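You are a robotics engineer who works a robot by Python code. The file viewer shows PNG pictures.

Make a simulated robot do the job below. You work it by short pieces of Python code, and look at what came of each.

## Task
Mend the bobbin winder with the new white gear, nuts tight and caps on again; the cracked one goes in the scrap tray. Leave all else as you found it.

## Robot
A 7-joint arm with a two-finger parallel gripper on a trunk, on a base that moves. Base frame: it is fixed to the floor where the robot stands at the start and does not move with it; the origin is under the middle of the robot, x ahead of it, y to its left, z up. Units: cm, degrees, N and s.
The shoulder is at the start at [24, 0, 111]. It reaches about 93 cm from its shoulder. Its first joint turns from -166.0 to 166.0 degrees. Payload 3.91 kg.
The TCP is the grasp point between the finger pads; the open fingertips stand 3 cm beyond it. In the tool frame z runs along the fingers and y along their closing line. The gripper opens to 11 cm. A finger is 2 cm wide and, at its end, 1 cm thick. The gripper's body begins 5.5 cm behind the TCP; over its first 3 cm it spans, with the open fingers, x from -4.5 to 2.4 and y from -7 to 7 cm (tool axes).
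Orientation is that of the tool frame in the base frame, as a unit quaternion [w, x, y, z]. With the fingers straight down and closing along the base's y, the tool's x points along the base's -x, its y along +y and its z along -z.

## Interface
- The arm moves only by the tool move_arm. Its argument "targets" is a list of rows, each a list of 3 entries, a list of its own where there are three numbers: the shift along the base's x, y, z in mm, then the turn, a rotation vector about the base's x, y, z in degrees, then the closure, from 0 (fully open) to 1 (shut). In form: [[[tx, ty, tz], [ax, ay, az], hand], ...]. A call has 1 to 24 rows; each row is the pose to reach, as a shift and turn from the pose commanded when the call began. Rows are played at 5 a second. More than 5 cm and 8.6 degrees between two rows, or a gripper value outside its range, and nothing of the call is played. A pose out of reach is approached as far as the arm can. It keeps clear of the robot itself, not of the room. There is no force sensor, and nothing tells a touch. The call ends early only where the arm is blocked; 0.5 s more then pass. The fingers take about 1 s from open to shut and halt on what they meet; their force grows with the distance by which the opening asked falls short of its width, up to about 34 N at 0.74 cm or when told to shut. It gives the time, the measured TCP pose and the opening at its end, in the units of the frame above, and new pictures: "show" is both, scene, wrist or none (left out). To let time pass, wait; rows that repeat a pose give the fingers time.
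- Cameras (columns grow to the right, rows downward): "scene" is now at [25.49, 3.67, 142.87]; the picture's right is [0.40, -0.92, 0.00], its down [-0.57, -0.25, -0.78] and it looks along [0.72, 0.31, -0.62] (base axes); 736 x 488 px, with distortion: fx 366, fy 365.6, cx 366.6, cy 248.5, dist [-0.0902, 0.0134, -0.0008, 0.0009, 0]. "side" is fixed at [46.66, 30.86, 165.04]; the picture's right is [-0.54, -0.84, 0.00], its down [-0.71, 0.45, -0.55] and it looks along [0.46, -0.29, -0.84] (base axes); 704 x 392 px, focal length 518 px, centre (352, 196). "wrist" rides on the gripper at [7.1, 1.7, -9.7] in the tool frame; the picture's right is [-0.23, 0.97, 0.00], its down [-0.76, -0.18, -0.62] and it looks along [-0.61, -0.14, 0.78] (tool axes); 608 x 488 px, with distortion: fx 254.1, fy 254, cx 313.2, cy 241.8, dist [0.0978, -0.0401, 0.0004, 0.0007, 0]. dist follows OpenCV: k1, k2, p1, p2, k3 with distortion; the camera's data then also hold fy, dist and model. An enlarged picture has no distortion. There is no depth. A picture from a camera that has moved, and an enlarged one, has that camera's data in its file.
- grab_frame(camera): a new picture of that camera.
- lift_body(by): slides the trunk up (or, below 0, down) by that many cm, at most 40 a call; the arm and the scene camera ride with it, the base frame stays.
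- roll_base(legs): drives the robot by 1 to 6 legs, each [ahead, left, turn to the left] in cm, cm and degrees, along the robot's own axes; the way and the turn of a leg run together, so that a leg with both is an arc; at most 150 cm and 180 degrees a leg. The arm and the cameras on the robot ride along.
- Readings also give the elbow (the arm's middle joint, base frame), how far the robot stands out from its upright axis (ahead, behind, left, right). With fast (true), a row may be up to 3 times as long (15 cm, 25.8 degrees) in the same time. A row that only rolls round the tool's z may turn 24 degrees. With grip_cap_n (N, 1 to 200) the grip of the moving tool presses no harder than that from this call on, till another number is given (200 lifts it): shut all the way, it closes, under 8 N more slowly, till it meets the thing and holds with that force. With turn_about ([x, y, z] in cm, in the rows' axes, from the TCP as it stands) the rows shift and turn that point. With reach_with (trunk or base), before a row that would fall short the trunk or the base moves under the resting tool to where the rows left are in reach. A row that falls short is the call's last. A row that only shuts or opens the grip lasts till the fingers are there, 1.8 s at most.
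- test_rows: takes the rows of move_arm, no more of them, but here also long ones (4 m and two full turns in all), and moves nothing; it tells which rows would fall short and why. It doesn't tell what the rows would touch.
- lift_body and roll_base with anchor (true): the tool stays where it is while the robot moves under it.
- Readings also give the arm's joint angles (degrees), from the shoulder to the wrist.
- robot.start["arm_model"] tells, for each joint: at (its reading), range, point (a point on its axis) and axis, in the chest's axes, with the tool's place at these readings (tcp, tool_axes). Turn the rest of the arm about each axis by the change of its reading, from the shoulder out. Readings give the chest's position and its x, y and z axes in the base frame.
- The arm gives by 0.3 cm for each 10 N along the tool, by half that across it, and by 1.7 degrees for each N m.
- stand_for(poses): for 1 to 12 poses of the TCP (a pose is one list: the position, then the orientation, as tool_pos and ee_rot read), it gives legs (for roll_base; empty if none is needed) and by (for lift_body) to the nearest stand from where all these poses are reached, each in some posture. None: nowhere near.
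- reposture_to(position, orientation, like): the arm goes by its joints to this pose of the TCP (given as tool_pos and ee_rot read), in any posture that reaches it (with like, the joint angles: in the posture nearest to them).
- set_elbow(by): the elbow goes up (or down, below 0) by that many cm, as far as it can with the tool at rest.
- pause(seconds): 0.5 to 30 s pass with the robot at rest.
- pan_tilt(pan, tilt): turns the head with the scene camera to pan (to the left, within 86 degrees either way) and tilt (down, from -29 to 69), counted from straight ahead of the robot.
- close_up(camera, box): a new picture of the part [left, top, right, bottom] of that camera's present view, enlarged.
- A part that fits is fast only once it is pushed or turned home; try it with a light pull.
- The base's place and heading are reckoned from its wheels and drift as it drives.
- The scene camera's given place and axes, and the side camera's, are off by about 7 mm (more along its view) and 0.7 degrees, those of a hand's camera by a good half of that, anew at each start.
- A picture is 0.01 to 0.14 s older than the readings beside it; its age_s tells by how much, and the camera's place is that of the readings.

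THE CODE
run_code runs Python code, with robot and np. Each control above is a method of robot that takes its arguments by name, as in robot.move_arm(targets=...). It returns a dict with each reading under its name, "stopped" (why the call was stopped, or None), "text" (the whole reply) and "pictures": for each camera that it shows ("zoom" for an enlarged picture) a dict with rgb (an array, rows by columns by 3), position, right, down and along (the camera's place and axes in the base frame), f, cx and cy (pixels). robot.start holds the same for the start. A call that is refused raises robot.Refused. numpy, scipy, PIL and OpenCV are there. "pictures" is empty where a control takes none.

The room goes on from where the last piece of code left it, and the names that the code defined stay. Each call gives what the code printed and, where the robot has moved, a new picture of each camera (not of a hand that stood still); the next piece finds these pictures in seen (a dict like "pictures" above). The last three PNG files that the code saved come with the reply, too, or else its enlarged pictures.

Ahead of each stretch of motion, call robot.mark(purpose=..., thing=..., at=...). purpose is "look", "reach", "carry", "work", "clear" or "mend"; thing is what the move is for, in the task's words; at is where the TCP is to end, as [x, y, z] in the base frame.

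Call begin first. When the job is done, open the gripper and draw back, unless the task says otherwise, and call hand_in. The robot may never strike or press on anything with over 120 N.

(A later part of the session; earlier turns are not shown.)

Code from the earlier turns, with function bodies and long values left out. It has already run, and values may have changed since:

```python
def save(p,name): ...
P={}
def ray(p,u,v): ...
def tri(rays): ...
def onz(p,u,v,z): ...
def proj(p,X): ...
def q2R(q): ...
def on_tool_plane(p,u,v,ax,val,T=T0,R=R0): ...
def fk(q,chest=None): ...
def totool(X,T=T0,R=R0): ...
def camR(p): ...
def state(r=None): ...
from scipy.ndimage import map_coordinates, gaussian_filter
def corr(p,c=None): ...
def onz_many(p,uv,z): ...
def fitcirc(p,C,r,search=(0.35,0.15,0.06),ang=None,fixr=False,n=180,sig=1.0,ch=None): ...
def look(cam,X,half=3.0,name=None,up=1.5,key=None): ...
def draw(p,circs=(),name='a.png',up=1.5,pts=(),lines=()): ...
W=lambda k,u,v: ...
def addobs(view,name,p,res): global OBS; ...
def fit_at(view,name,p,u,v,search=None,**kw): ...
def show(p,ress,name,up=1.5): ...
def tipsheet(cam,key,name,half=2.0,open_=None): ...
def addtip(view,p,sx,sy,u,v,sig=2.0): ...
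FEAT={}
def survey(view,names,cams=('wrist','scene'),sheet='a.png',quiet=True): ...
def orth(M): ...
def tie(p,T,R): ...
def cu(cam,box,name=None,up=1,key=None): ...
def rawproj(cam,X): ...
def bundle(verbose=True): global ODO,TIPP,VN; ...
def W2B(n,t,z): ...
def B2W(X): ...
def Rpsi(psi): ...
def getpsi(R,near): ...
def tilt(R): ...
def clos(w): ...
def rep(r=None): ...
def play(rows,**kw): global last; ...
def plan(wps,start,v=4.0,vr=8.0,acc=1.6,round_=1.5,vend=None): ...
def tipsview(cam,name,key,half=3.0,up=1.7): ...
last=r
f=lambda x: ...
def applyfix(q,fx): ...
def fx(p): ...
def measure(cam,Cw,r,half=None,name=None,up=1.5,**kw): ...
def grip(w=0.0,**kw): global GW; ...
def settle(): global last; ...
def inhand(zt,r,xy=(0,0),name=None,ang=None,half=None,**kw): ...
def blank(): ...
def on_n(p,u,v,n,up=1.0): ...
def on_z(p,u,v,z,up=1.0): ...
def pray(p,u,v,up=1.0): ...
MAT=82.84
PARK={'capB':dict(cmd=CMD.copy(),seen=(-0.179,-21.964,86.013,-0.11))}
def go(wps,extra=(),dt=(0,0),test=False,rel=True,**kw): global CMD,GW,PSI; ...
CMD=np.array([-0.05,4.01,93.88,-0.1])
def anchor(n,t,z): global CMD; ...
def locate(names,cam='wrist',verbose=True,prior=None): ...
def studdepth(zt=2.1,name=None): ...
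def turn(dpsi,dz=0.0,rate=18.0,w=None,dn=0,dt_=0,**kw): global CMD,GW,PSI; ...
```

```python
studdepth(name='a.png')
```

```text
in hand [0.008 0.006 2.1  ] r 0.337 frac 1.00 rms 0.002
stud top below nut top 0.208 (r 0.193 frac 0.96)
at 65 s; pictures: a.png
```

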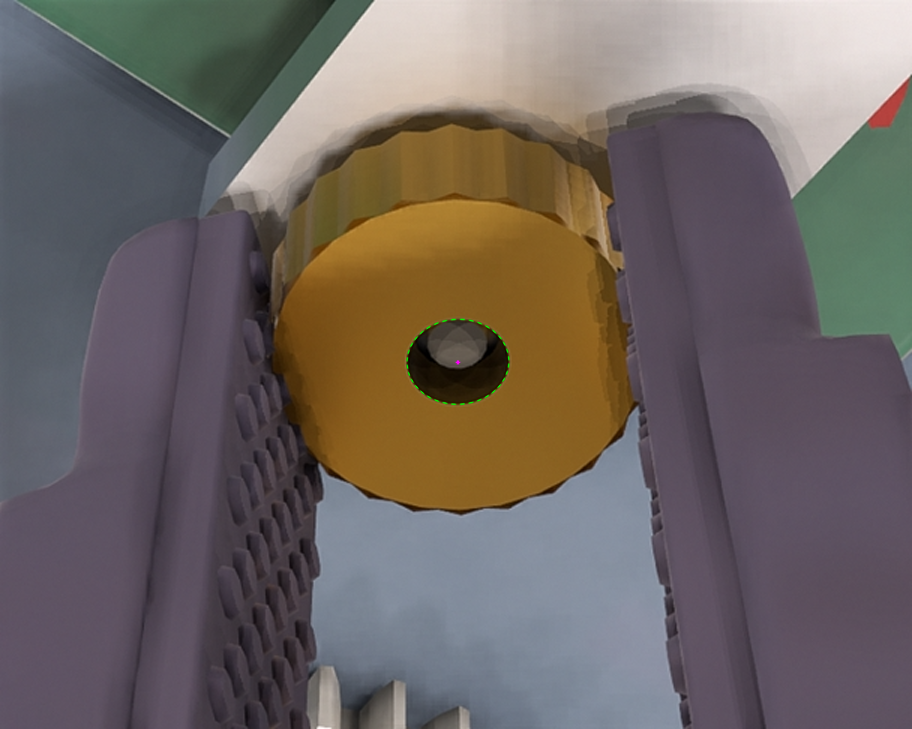

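```python
turn(162,0.10,rate=22)
blank()
```

```text
9 rows; t=67.5 W [ 0.042  8.915 91.6  ] psi 302.14 tilt [0. 0.] w 2.29 j [-74.7, 110.2, 83.9, 114.5, 69.2, 86.9, -161.7] trunk -51.5
at 67 s; pictures: scene, wrist, side, z.png
```

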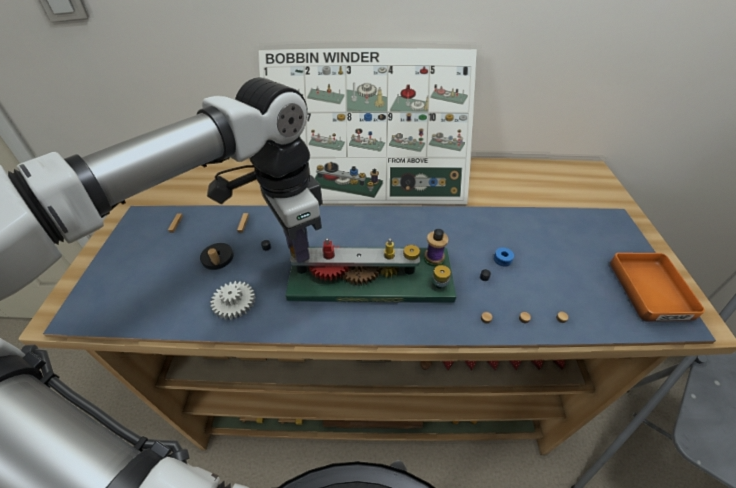

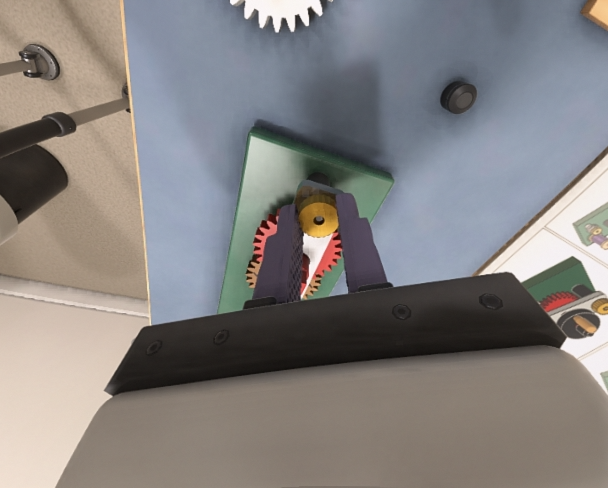

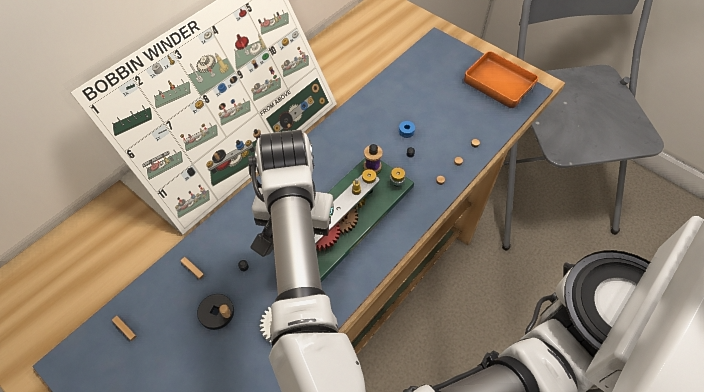

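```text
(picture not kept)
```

```python
studdepth(name='a.png')
```

```text
in hand [0.01  0.002 2.1  ] r 0.337 frac 1.00 rms 0.002
stud top below nut top 0.273 (r 0.200 frac 0.91)
at 67 s; pictures: a.png
```

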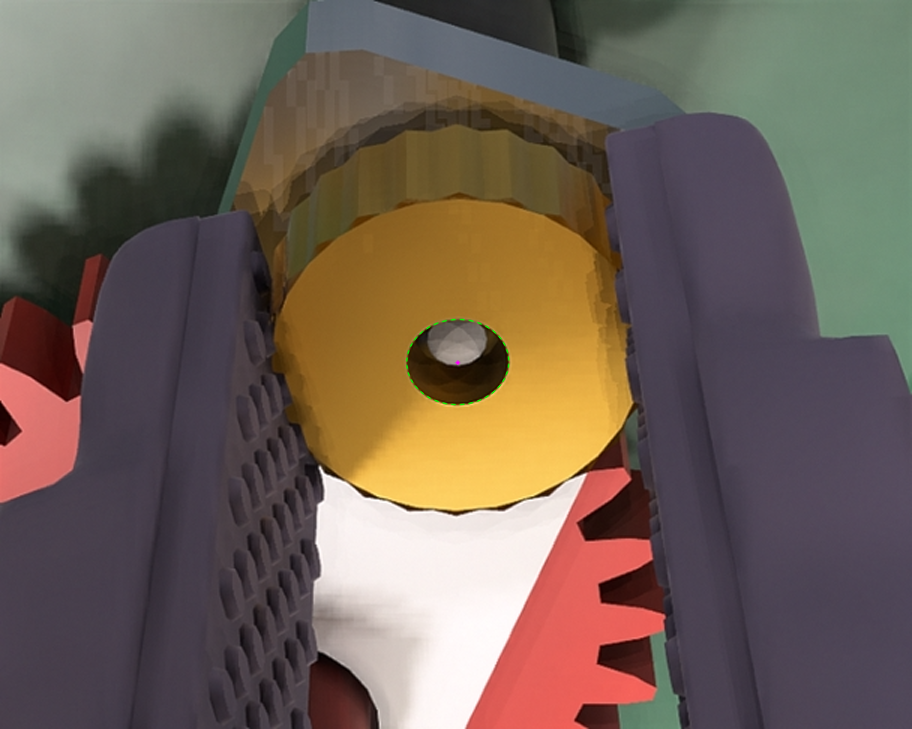

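```python
grip(3.1)
turn(-327,-0.18,rate=23.5)
grip(0)
studdepth()
turn(160,0.22,rate=22)
blank()
```

```text
t=68.2 W [ 0.018  8.797 91.74 ] psi 302.14 tilt [0.07 0.09] w 3.07 j [-74.7, 110.3, 83.7, 114.3, 69.0, 87.1, -161.7] trunk -51.5 
15 rows; t=71.6 W [-0.07   8.854 91.43 ] psi -25.37 tilt [-0.08 -0.21] w 3.07 j [-72.1, 96.5, 75.4, 114.2, 77.6, 100.3, 161.9] trunk -51.5 
t=72.4 W [-0.046  8.899 91.43 ] psi -24.80 tilt [-0.19 -0.17] w 2.37 j [-72.1, 96.6, 75.5, 114.2, 77.6, 100.3, 161.3] trunk -51.5 
in hand [0.051 0.003 2.1  ] r 0.336 frac 1.00 rms 0.002
stud top below nut top 0.269 (r 0.199 frac 0.96)
9 rows; t=74.6 W [-0.124  8.881 91.63 ] psi 135.09 tilt [-0.04  0.16] w 2.37 j [-74.7, 110.3, 83.9, 114.6, 69.2, 87.0, 5.3] trunk -51.5
at 75 s; pictures: scene, wrist, side, z.png
```

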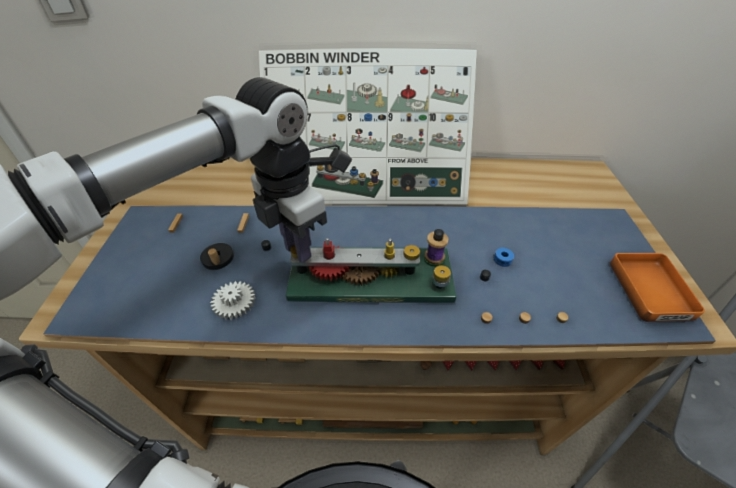

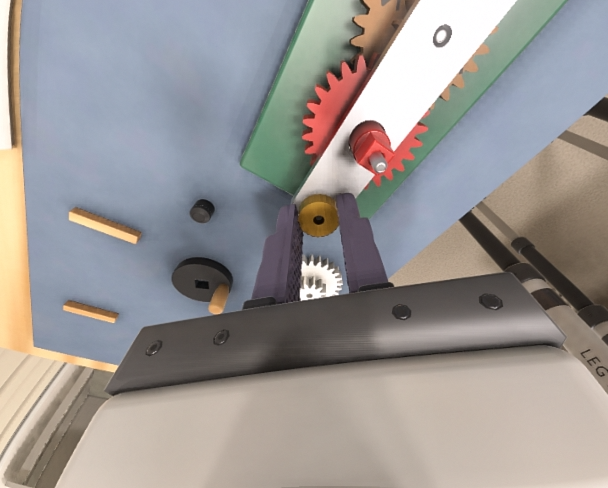

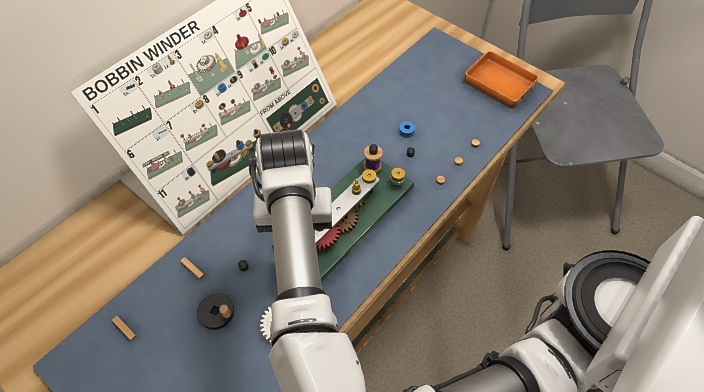

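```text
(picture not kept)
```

```python
studdepth(name='a.png')
```

```text
in hand [0.048 0.003 2.1  ] r 0.336 frac 1.00 rms 0.002
stud top below nut top 0.302 (r 0.192 frac 0.93)
at 75 s; pictures: a.png
```

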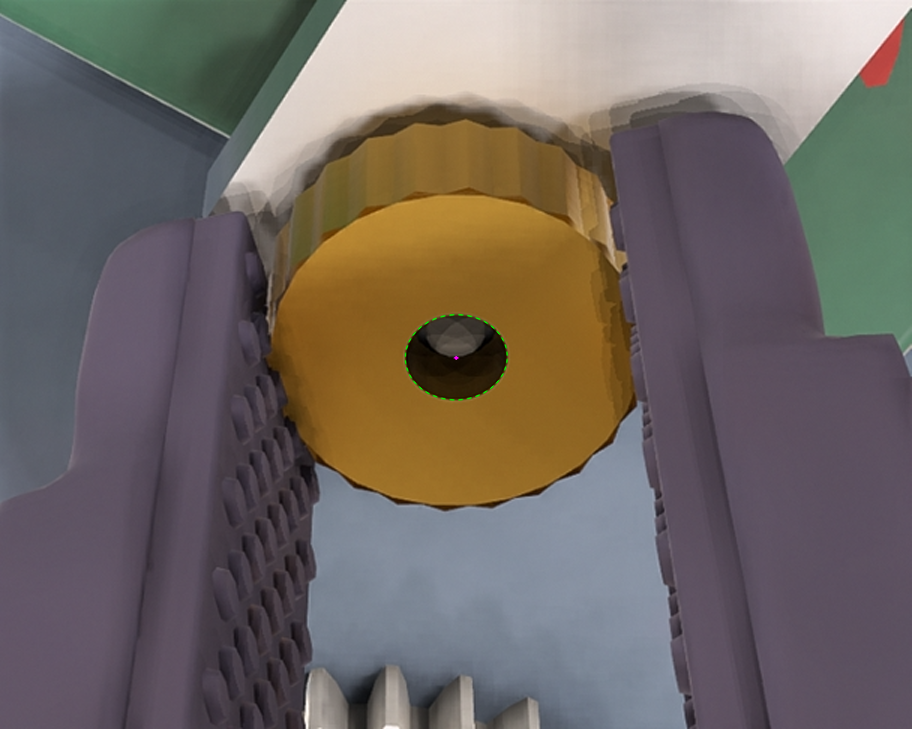

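```python
turn(167,0.08,rate=23)
h,dep=studdepth(name='a.png')
```

```text
9 rows; t=76.7 W [-0.108  8.865 91.71 ] psi 302.14 tilt [-0.23 -0.11] w 2.37 j [-74.8, 113.0, 85.7, 114.3, 67.1, 84.4, -160.6] trunk -51.5 
in hand [0.051 0.003 2.1  ] r 0.335 frac 1.00 rms 0.002
stud top below nut top 0.322 (r 0.180 frac 0.87)
at 77 s; pictures: scene, wrist, side, a.png
```

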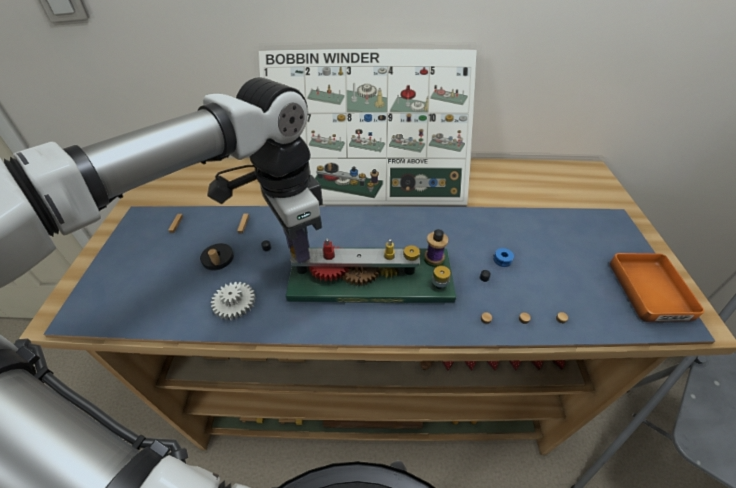

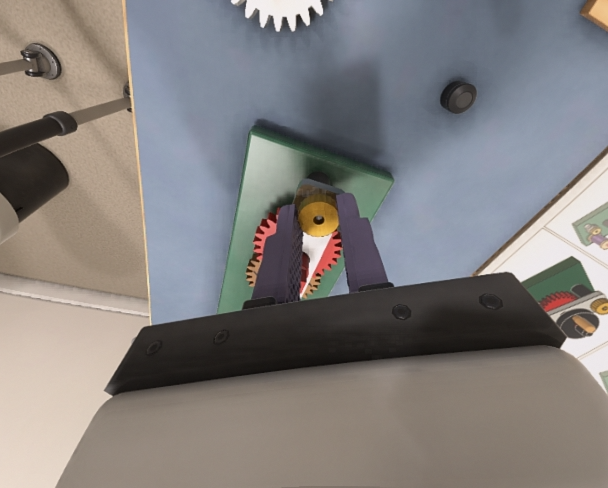

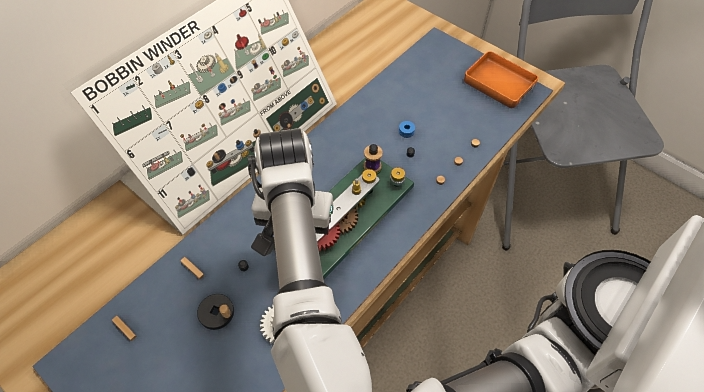

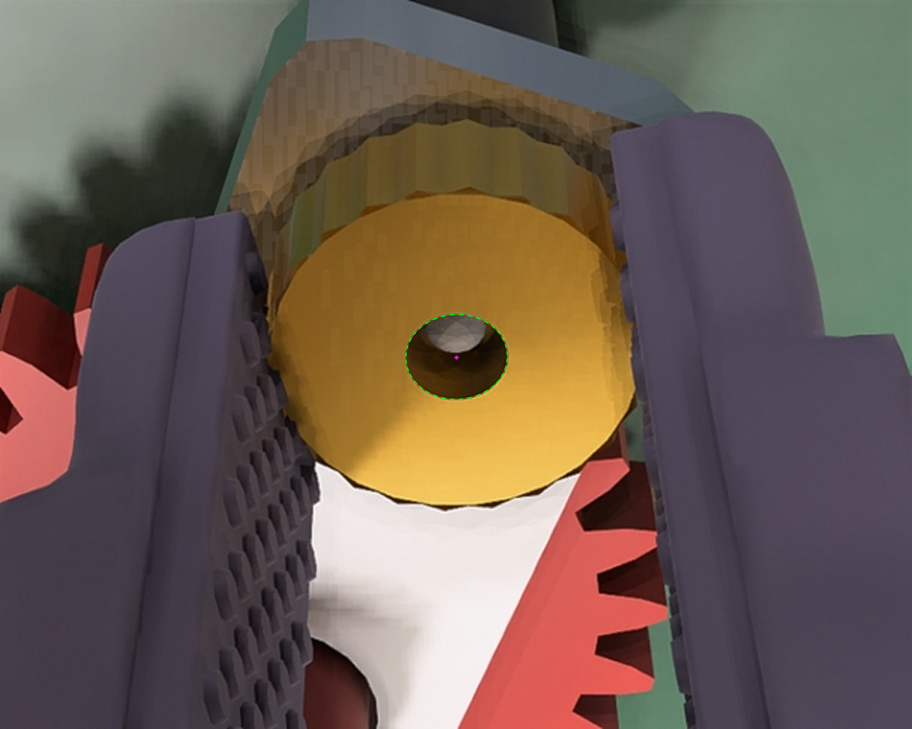

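```python
def studdepth(zt=2.1,name=None):
    h=inhand(zt,0.337,search=(0.15,0.06,0.04),half=2,name=name)
    q=h['q']; C=h['C'].copy(); img=gaussian_filter(q['rgb'].astype(float)[...,2],1.0)
    deps=np.arange(-0.1,0.85,0.005); sc=[]
    v=C[:2]-q['position'][:2]; a0=np.arctan2(v[1],v[0]); a=a0+np.radians(np.linspace(-35,35,15))
    for d in deps:
        f=lambda r:proj(q,C+np.stack([r*np.cos(a),r*np.sin(a),np.full(len(a),-d)],1))
        ui,uo=f(0.185),f(0.215)
        ins=np.linalg.norm(onz_many(q,ui,C[2])[:,:2]-C[:2],axis=1)<0.315
        dv=map_coordinates(img,[ui[:,1],ui[:,0]],order=1)-map_coordinates(img,[uo[:,1],uo[:,0]],order=1)
        sc.append(np.median(dv[ins]) if ins.sum()>4 else 0)
    i=int(np.argmax(sc)); print('stud top below nut top %.3f (edge %.1f)'%(deps[i],sc[i])); return h,deps[i]
studdepth()
grip(3.1)
turn(-327,-0.21,rate=23.5)
grip(0)
studdepth()
turn(165,0.22,rate=23)
studdepth(name='a.png')
```

```text
in hand [0.051 0.003 2.1  ] r 0.335 frac 1.00 rms 0.002
stud top below nut top 0.360 (edge 88.3)
t=77.7 W [ 0.016  8.756 91.84 ] psi 302.14 tilt [0. 0.] w 3.15 j [-74.8, 113.1, 85.5, 114.2, 67.0, 84.6, -160.5] trunk -51.5 
15 rows; t=81.2 W [-0.135  8.811 91.67 ] psi -25.37 tilt [0.15 0.07] w 3.15 j [-71.7, 95.0, 74.6, 114.6, 79.0, 101.7, 161.4] trunk -51.5 
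t=81.9 W [-0.117  8.837 91.69 ] psi -24.91 tilt [0.19 0.17] w 2.3 j [-71.7, 95.1, 74.7, 114.5, 79.0, 101.7, 161.1] trunk -51.5 
in hand [-0.004  0.001  2.1  ] r 0.337 frac 1.00 rms 0.002
stud top below nut top 0.360 (edge 79.3)
9 rows; t=84.1 W [-0.075  9.012 91.63 ] psi 140.15 tilt [-0.05 -0.1 ] w 2.3 j [-74.5, 109.5, 83.5, 114.3, 69.5, 87.8, 0.1] trunk -51.5 
in hand [-0.007  0.001  2.1  ] r 0.337 frac 1.00 rms 0.002
stud top below nut top 0.410 (edge 25.4)
at 84 s; pictures: scene, wrist, side, a.png
```

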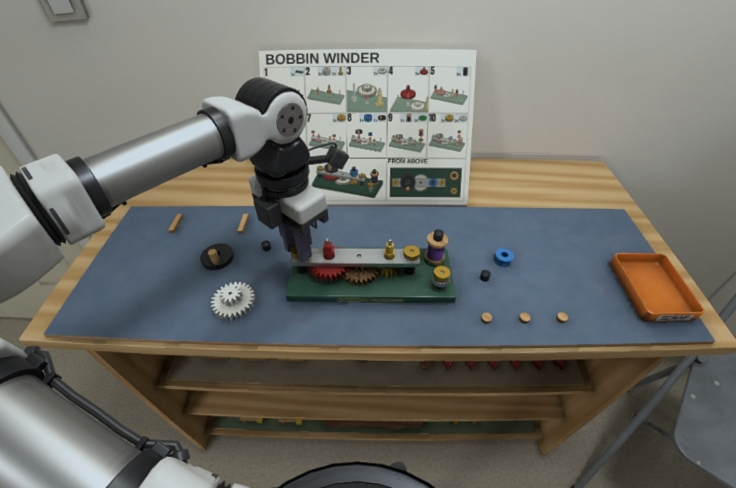

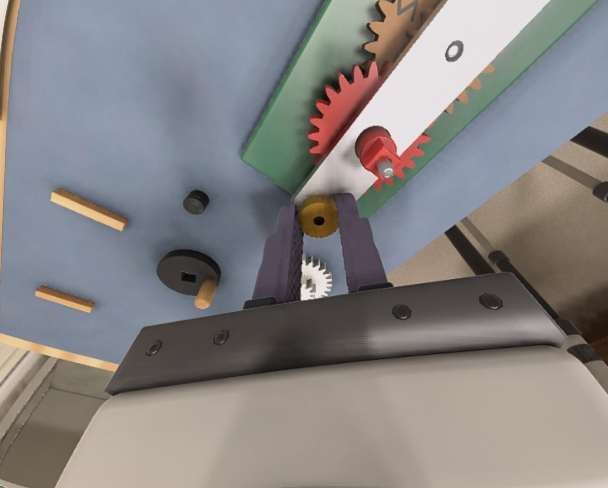

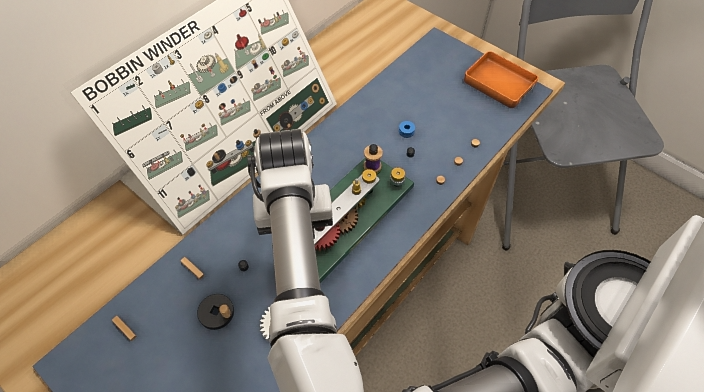

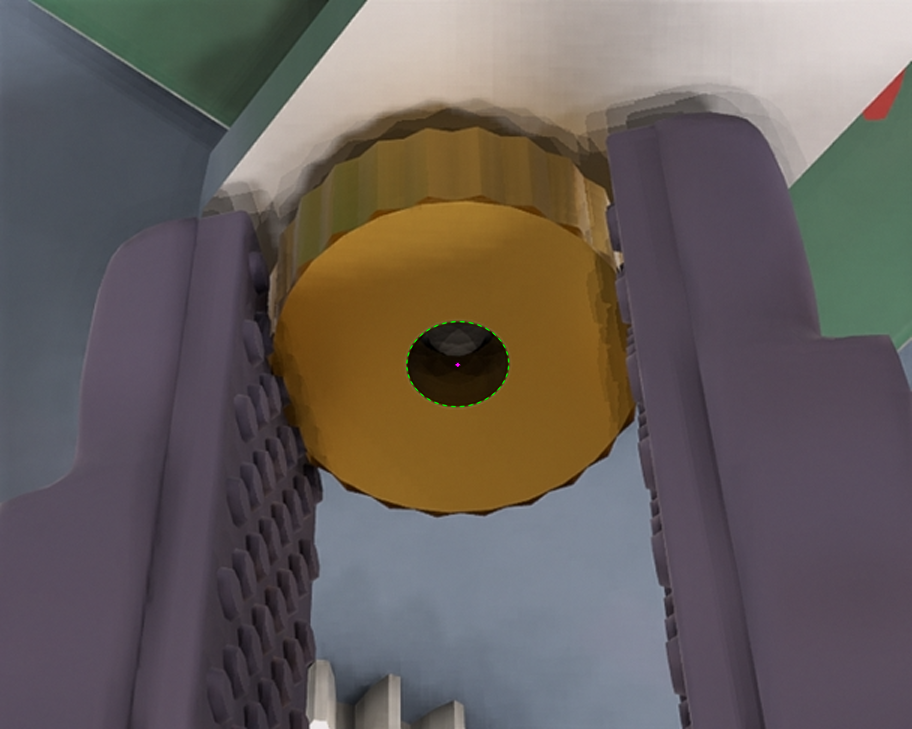

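```python
tot=1144
def free(tot,d0=0.089):
    h,dep=studdepth(name='a.png'); ex=d0+tot/3600; print('total',tot,'expected %.3f'%ex); return abs(dep-ex)>0.06
turn(162,0.08,rate=23); tot+=162
for k in range(2):
    if free(tot) or last['stopped']: break
    grip(3.1); turn(-327,-0.21,rate=23.5); grip(0)
    turn(327,0.30,rate=23.5); tot+=327
else: free(tot)
print(tot,CMD)
```

```text
9 rows; t=86.2 W [-0.062  8.987 91.68 ] psi 302.14 tilt [0.07 0.09] w 2.3 j [-75.0, 112.8, 85.2, 114.3, 67.2, 84.8, -160.7] trunk -51.5 
in hand [-0.005  0.004  2.1  ] r 0.336 frac 1.00 rms 0.002
stud top below nut top 0.455 (edge 58.6)
total 1306 expected 0.452
t=86.9 W [-0.033  8.801 91.91 ] psi 302.14 tilt [0.16 0.02] w 3.1 j [-74.8, 113.0, 85.0, 114.2, 67.0, 85.0, -160.8] trunk -51.5 
15 rows; t=90.3 W [-0.101  8.853 91.72 ] psi -25.14 tilt [0.04 0.11] w 3.1 j [-72.3, 97.7, 76.0, 114.4, 77.2, 99.5, 162.0] trunk -51.5 
t=91.1 W [-0.117  8.837 91.72 ] psi -25.14 tilt [0.04 0.11] w 2.19 j [-72.3, 97.7, 76.0, 114.4, 77.2, 99.5, 161.9] trunk -51.5 
15 rows; t=94.5 W [-0.001  8.875 91.96 ] psi 302.35 tilt [0.05 0.25] w 2.19 j [-74.6, 111.0, 84.1, 114.4, 68.8, 86.6, -161.7] trunk -51.5 
in hand [-0.033  0.009  2.1  ] r 0.335 frac 1.00 rms 0.002
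stud top below nut top 0.750 (edge 3.0)
total 1633 expected 0.543
1633 [ -0.03   8.82  91.9  302.  ]
at 95 s; pictures: scene, wrist, side, a.png
```

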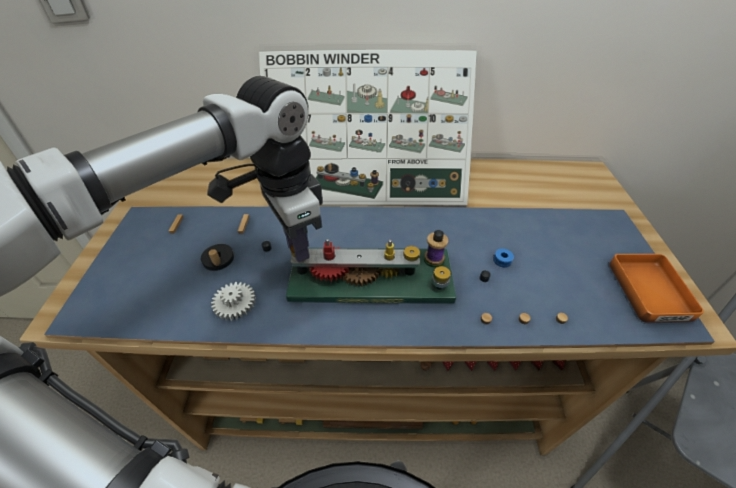

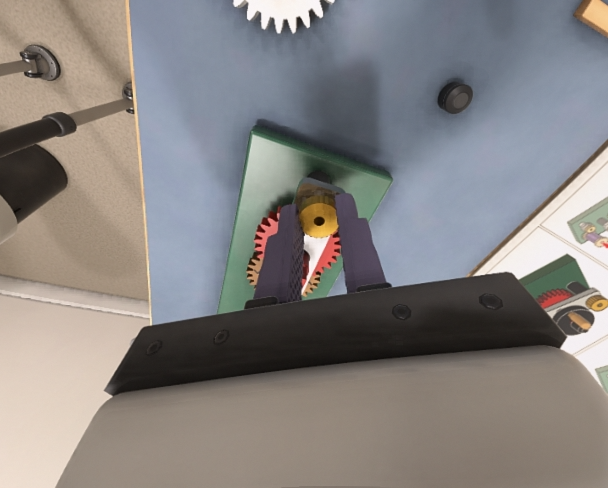

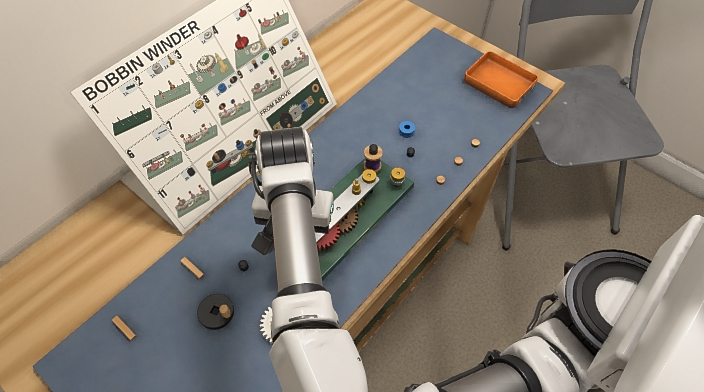

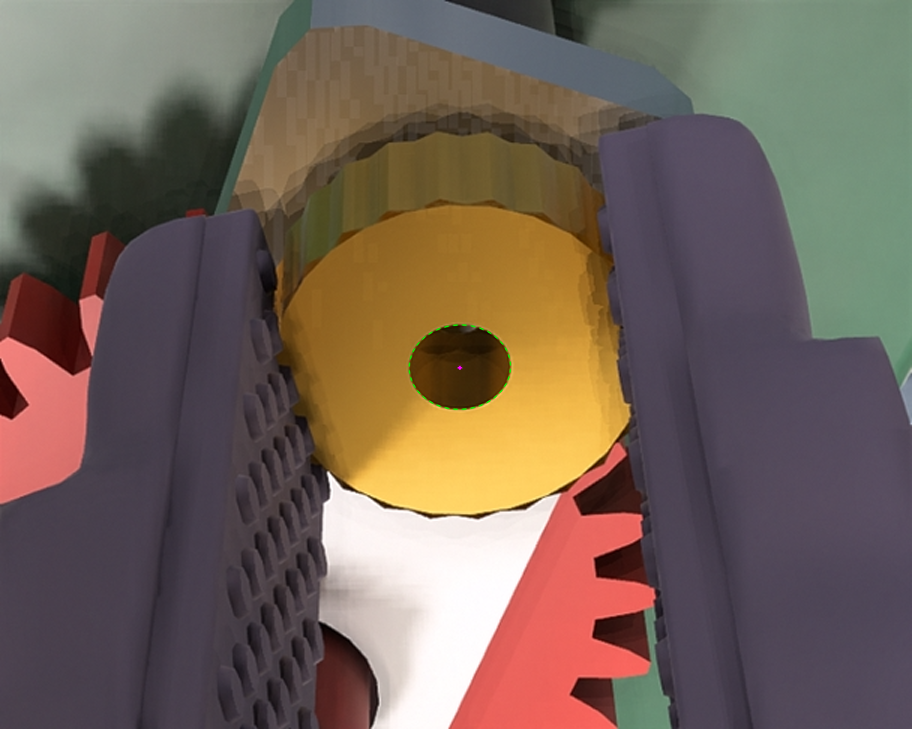

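```python
robot.mark(purpose='carry',thing='left nut',at=list(W2B(1,16,86)))
wp=[(-0.03,8.82,93.2,302,0,1.0),(-0.03,8.82,94.2,302,0),(1,16,93.5,215,0),(1,16,87.4,180,0)]
try: go(wp,v=3.0,vr=20,round_=1.5)
except robot.Refused as e: print('refused',e)
blank()
```

```text
refused row 4 steps farther than a row can; nothing moved
at 95 s; pictures: scene, wrist, side, z.png
```

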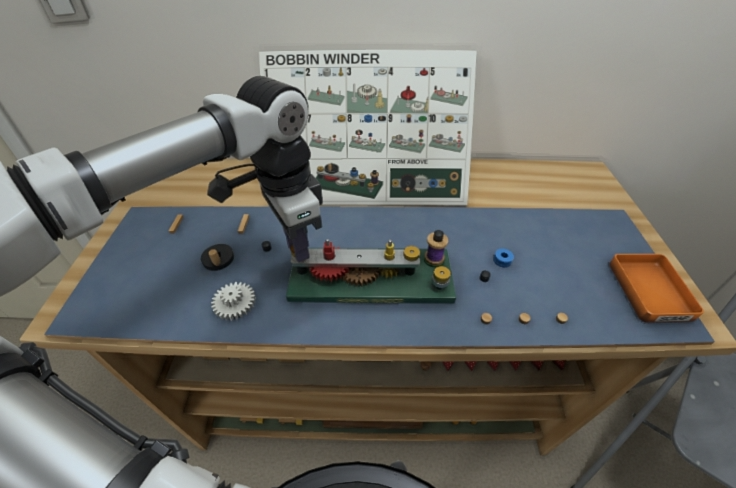

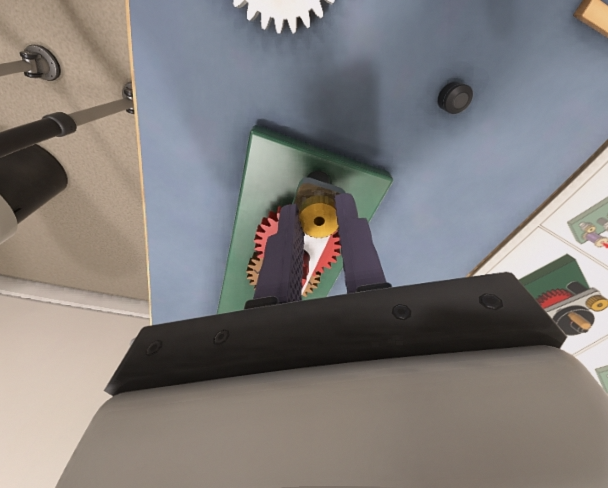

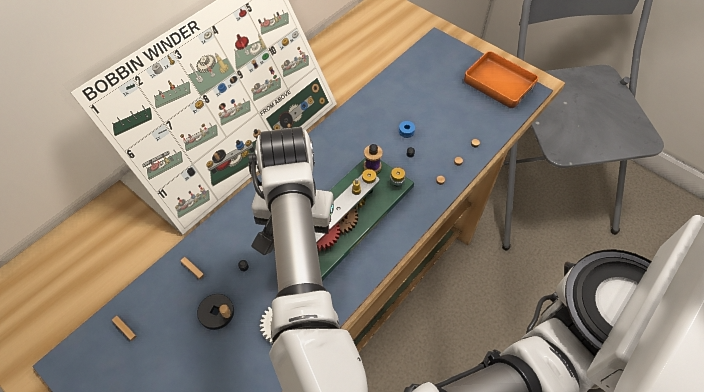

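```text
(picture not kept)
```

```python
go([(-0.03,8.82,93.2,302,0,1.0),(-0.03,8.82,94.2,296,0),(1,16,93.5,225,0),(1,16,87.4,180,0)],v=3.0,vr=8.4,round_=1.5)
blank()
```

```text
19 rows; t=98.6 W [ 1.152 15.991 87.47 ] psi 180.02 tilt [-0.19  0.26] w 2.19 j [-77.4, 94.9, 81.4, 109.5, 82.6, 96.7, -32.2] trunk -51.5
at 99 s; pictures: scene, wrist, side, z.png
```

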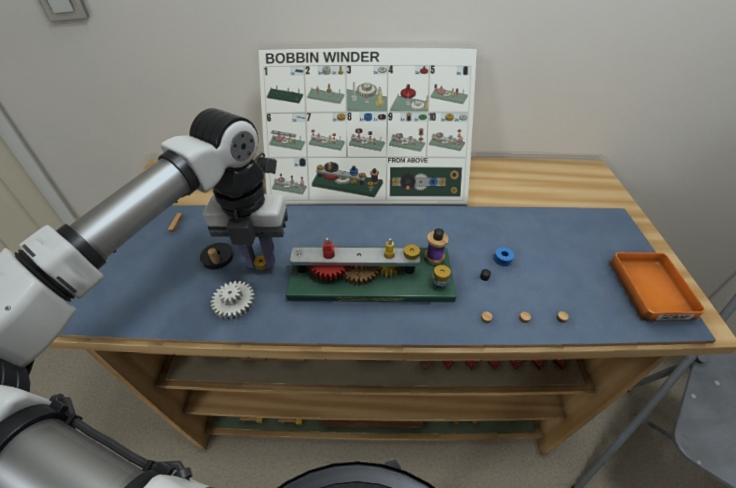

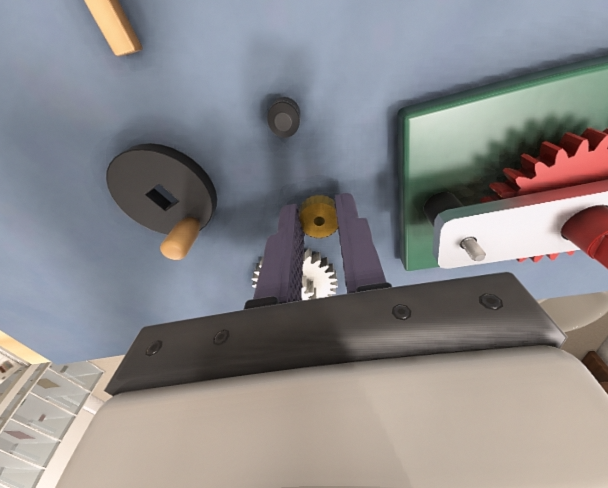

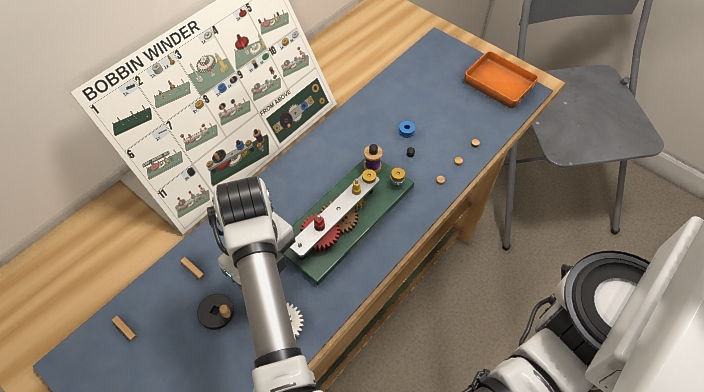

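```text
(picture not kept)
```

```python
locate(['nutR','nutT','mid','d1','d2','d3','spool'],'scene')
inhand(2.03,0.337,search=(0.15,0.06,0.04),half=2)
look('scene',W2B(0.5,12.5,86.5),2,'a.png',1.8,key='s')
```

```text
locate scene ['nutR', 'nutT', 'mid', 'd1', 'd2', 'd3', 'spool'] d [-0.013  0.028  0.033] rot [-0.032  0.021 -0.027] rms 0.31
in hand [0.013 0.018 2.03 ] r 0.334 frac 1.00 rms 0.002
at 99 s; pictures: a.png
```

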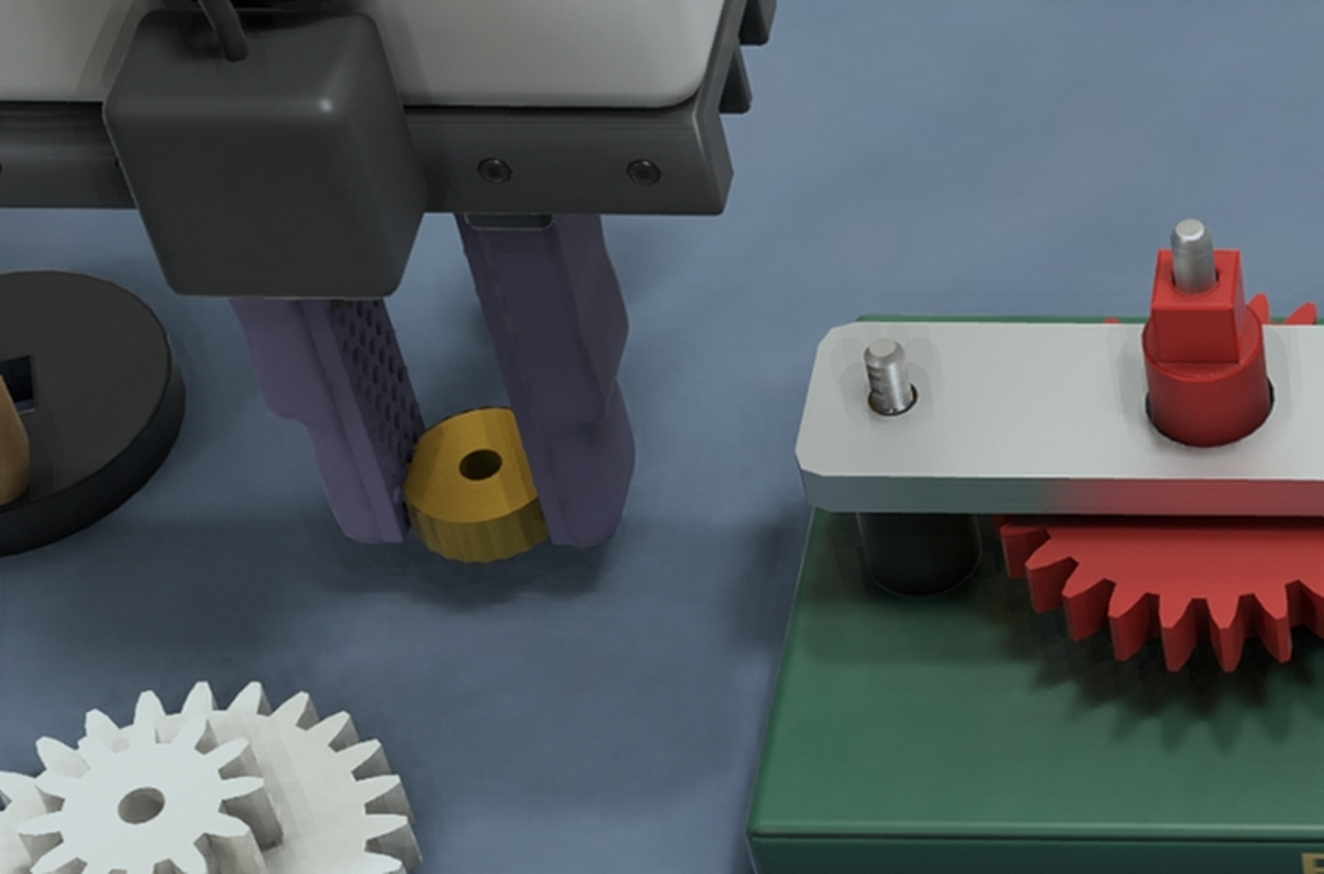

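```python
print('stud top',on_n(P['s'],883,347,-0.01,1.8))
go([(1,16,86.03,180,0,0.6)],v=1.0)
PARK['nutL']=dict(cmd=CMD.copy())
robot.mark(purpose='clear',thing='left nut',at=list(W2B(1,16,88.5)))
grip(3.3)
robot.mark(purpose='reach',thing='right nut',at=list(W2B(0,-9.09,91.25)))
go([(1,16,88.3,180,3.3),(1,15.5,96.5,130,3.3),(-0.03,-9.09,97,-40,3.1),(-0.03,-9.09,93.3,-50,3.1)],v=3.0,vr=8.4,round_=1.5)
blank()
```

```text
stud top [-0.01   8.808 89.023]
3 rows; t=99.5 W [ 1.075 16.119 86.18 ] psi 180.15 tilt [-0.18  0.37] w 2.19 j [-77.6, 94.1, 82.6, 109.8, 83.8, 95.8, -32.3] trunk -51.5 
t=100.3 W [ 1.06  15.998 86.24 ] psi 179.90 tilt [0. 0.] w 3.27 j [-77.6, 93.9, 82.6, 109.9, 83.8, 95.6, -32.0] trunk -51.5 
32 rows; t=107.7 W [-0.03 -9.11 93.36] psi -50.14 tilt [-0.03  0.16] w 3.19 j [-48.9, 99.7, 74.4, 114.9, 74.5, 100.0, 162.1] trunk -51.5
at 108 s; pictures: scene, wrist, side, z.png
```

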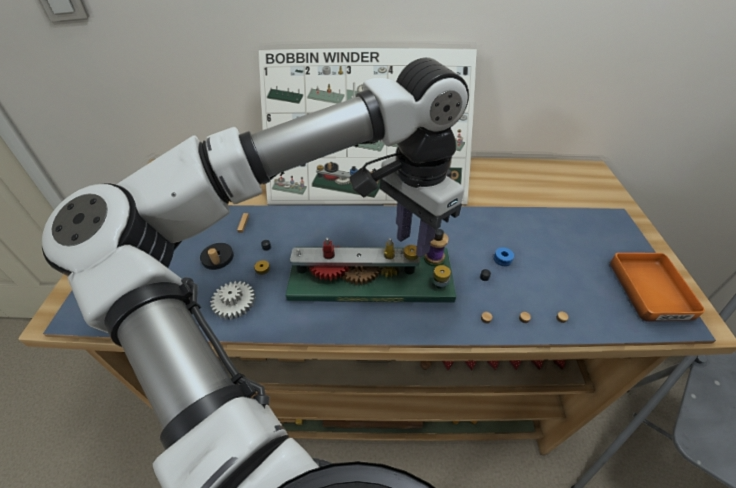

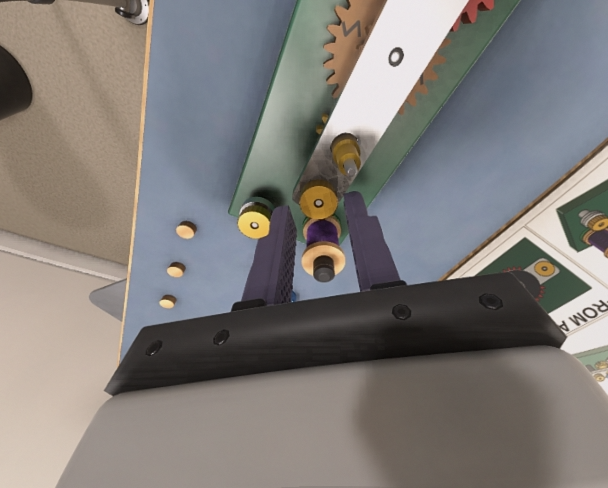

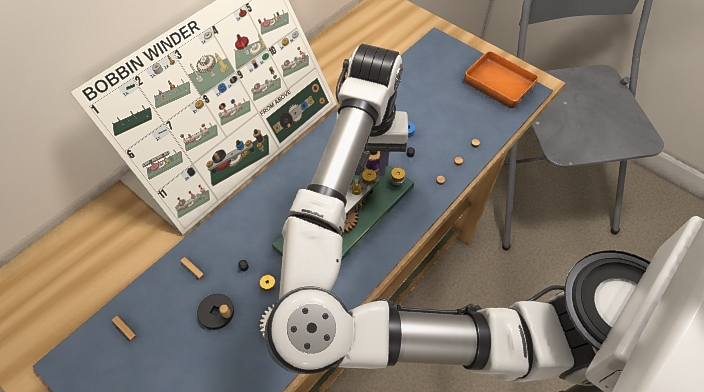

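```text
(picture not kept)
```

```python
locate(['nutR','nutT','mid','d1','d2','d3','spool','capC_p'],'scene')
locate(['nutR','nutT','mid','spool','d1'])
b=measure('wrist',B2W(FEAT['nutR']),0.337,search=(0.06,0.04),name='a.png',half=3.5)
c=measure('scene',(1.05,16,MAT+1.19),1.23,search=(0.3,0.1,0.05),fixr=True,name='b.png',up=1)
d=measure('side',(1.05,16,MAT+1.19),1.23,search=(0.3,0.1,0.05),fixr=True)
print(B2W(tri([ray(c['q'],*c['uv']),ray(d['q'],*d['uv'])])[0]))
d=measure('side',B2W(FEAT['capC_p']),0.785,search=(0.2,0.1,0.05),fixr=True)
```

```text
locate scene ['nutR', 'nutT', 'mid', 'd1', 'd2', 'd3', 'spool', 'capC_p'] d [-0.034  0.026 -0.008] rot [-0.018 -0.02  -0.036] rms 0.47
locate wrist ['nutR', 'nutT', 'mid', 'spool', 'd1'] d [ 0.003 -0.017 -0.065] rot [ 0.018 -0.044  0.005] rms 0.26
   tool seen at [-0.028 -9.127 93.295] psi -50.14 tilt [-0.04  0.24] | cmd [ -0.03  -9.09  93.3  -50.  ]
wrist circle [-0.033 -9.089 89.174] r 0.335 frac 1.00 rms 0.002 in tool [0.017 0.012 4.121]
scene circle [ 0.959 15.968 84.03 ] r 1.218 frac 0.98 rms 0.009
side circle [ 0.998 16.032 84.03 ] r 1.227 frac 1.00 rms 0.006
[ 1.042 16.009 83.932]
side circle [ 6.503 16.493 84.1  ] r 0.769 frac 0.81 rms 0.011
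at 108 s; pictures: a.png, b.png
```

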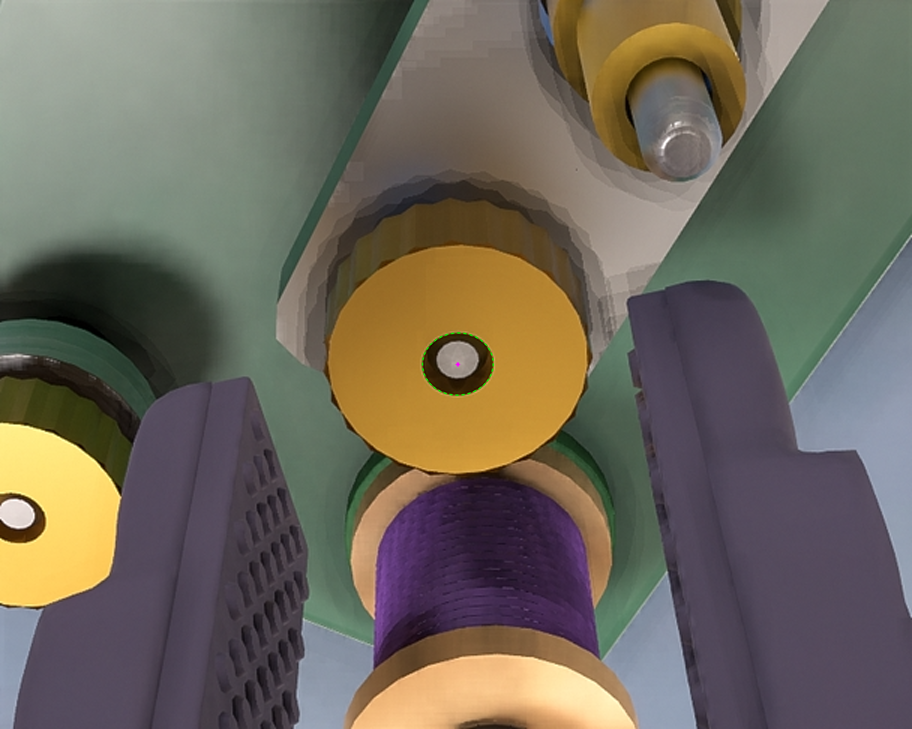

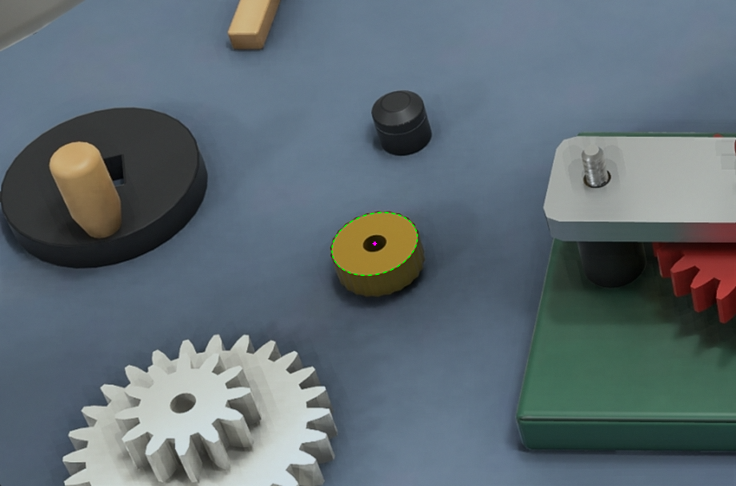

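```python
FEAT['nutL_p']=np.r_[W2B(0.99,15.99,84.0),1.224]
go([(-0.04,-9.08,91.24,-50,3.1)],v=1.2)
grip(0)
locate(['nutR','nutT','mid','d1'])
studdepth()
robot.mark(purpose='work',thing='right nut',at=list(W2B(0,-9.09,91.7)))
turn(50,0.015,rate=12)
studdepth(name='a.png')
locate(['nutT','mid','d1','d2','d3'],'scene'); look('scene',W2B(0,-9,89),2,'b.png',1.5)
```

```text
3 rows; t=108.7 W [-0.173 -9.099 91.24 ] psi -50.00 tilt [-0.13  0.22] w 3.19 j [-49.4, 98.5, 77.0, 116.5, 76.5, 97.9, 161.8] trunk -51.5 
t=109.5 W [-0.053 -8.905 91.18 ] psi -49.89 tilt [-0.07  0.32] w 2.32 j [-49.4, 98.5, 77.0, 116.5, 76.6, 97.9, 161.8] trunk -51.5 
locate wrist ['nutR', 'nutT', 'mid', 'd1'] d [-0.024 -0.145  0.004] rot [ 0.03  -0.021 -0.028] rms 0.24
   tool seen at [-0.077 -9.051 91.184] psi -50.01 tilt [-0.01  0.33] | cmd [ -0.04  -9.08  91.24 -50.  ]
in hand [-0.129 -0.009  2.1  ] r 0.339 frac 1.00 rms 0.001
stud top below nut top 0.090 (edge 113.3)
6 rows; t=111.6 W [-0.064 -8.943 91.19 ] psi -0.10 tilt [-0.21  0.15] w 2.32 j [-50.4, 102.9, 79.7, 116.4, 73.7, 93.5, 113.1] trunk -51.5 
in hand [-0.129 -0.009  2.1  ] r 0.339 frac 1.00 rms 0.001
stud top below nut top 0.100 (edge 109.2)
locate scene ['nutT', 'mid', 'd1', 'd2', 'd3'] d [-0.013  0.017  0.022] rot [-0.016  0.013 -0.023] rms 0.20
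at 112 s; pictures: scene, wrist, side, a.png, b.png
```

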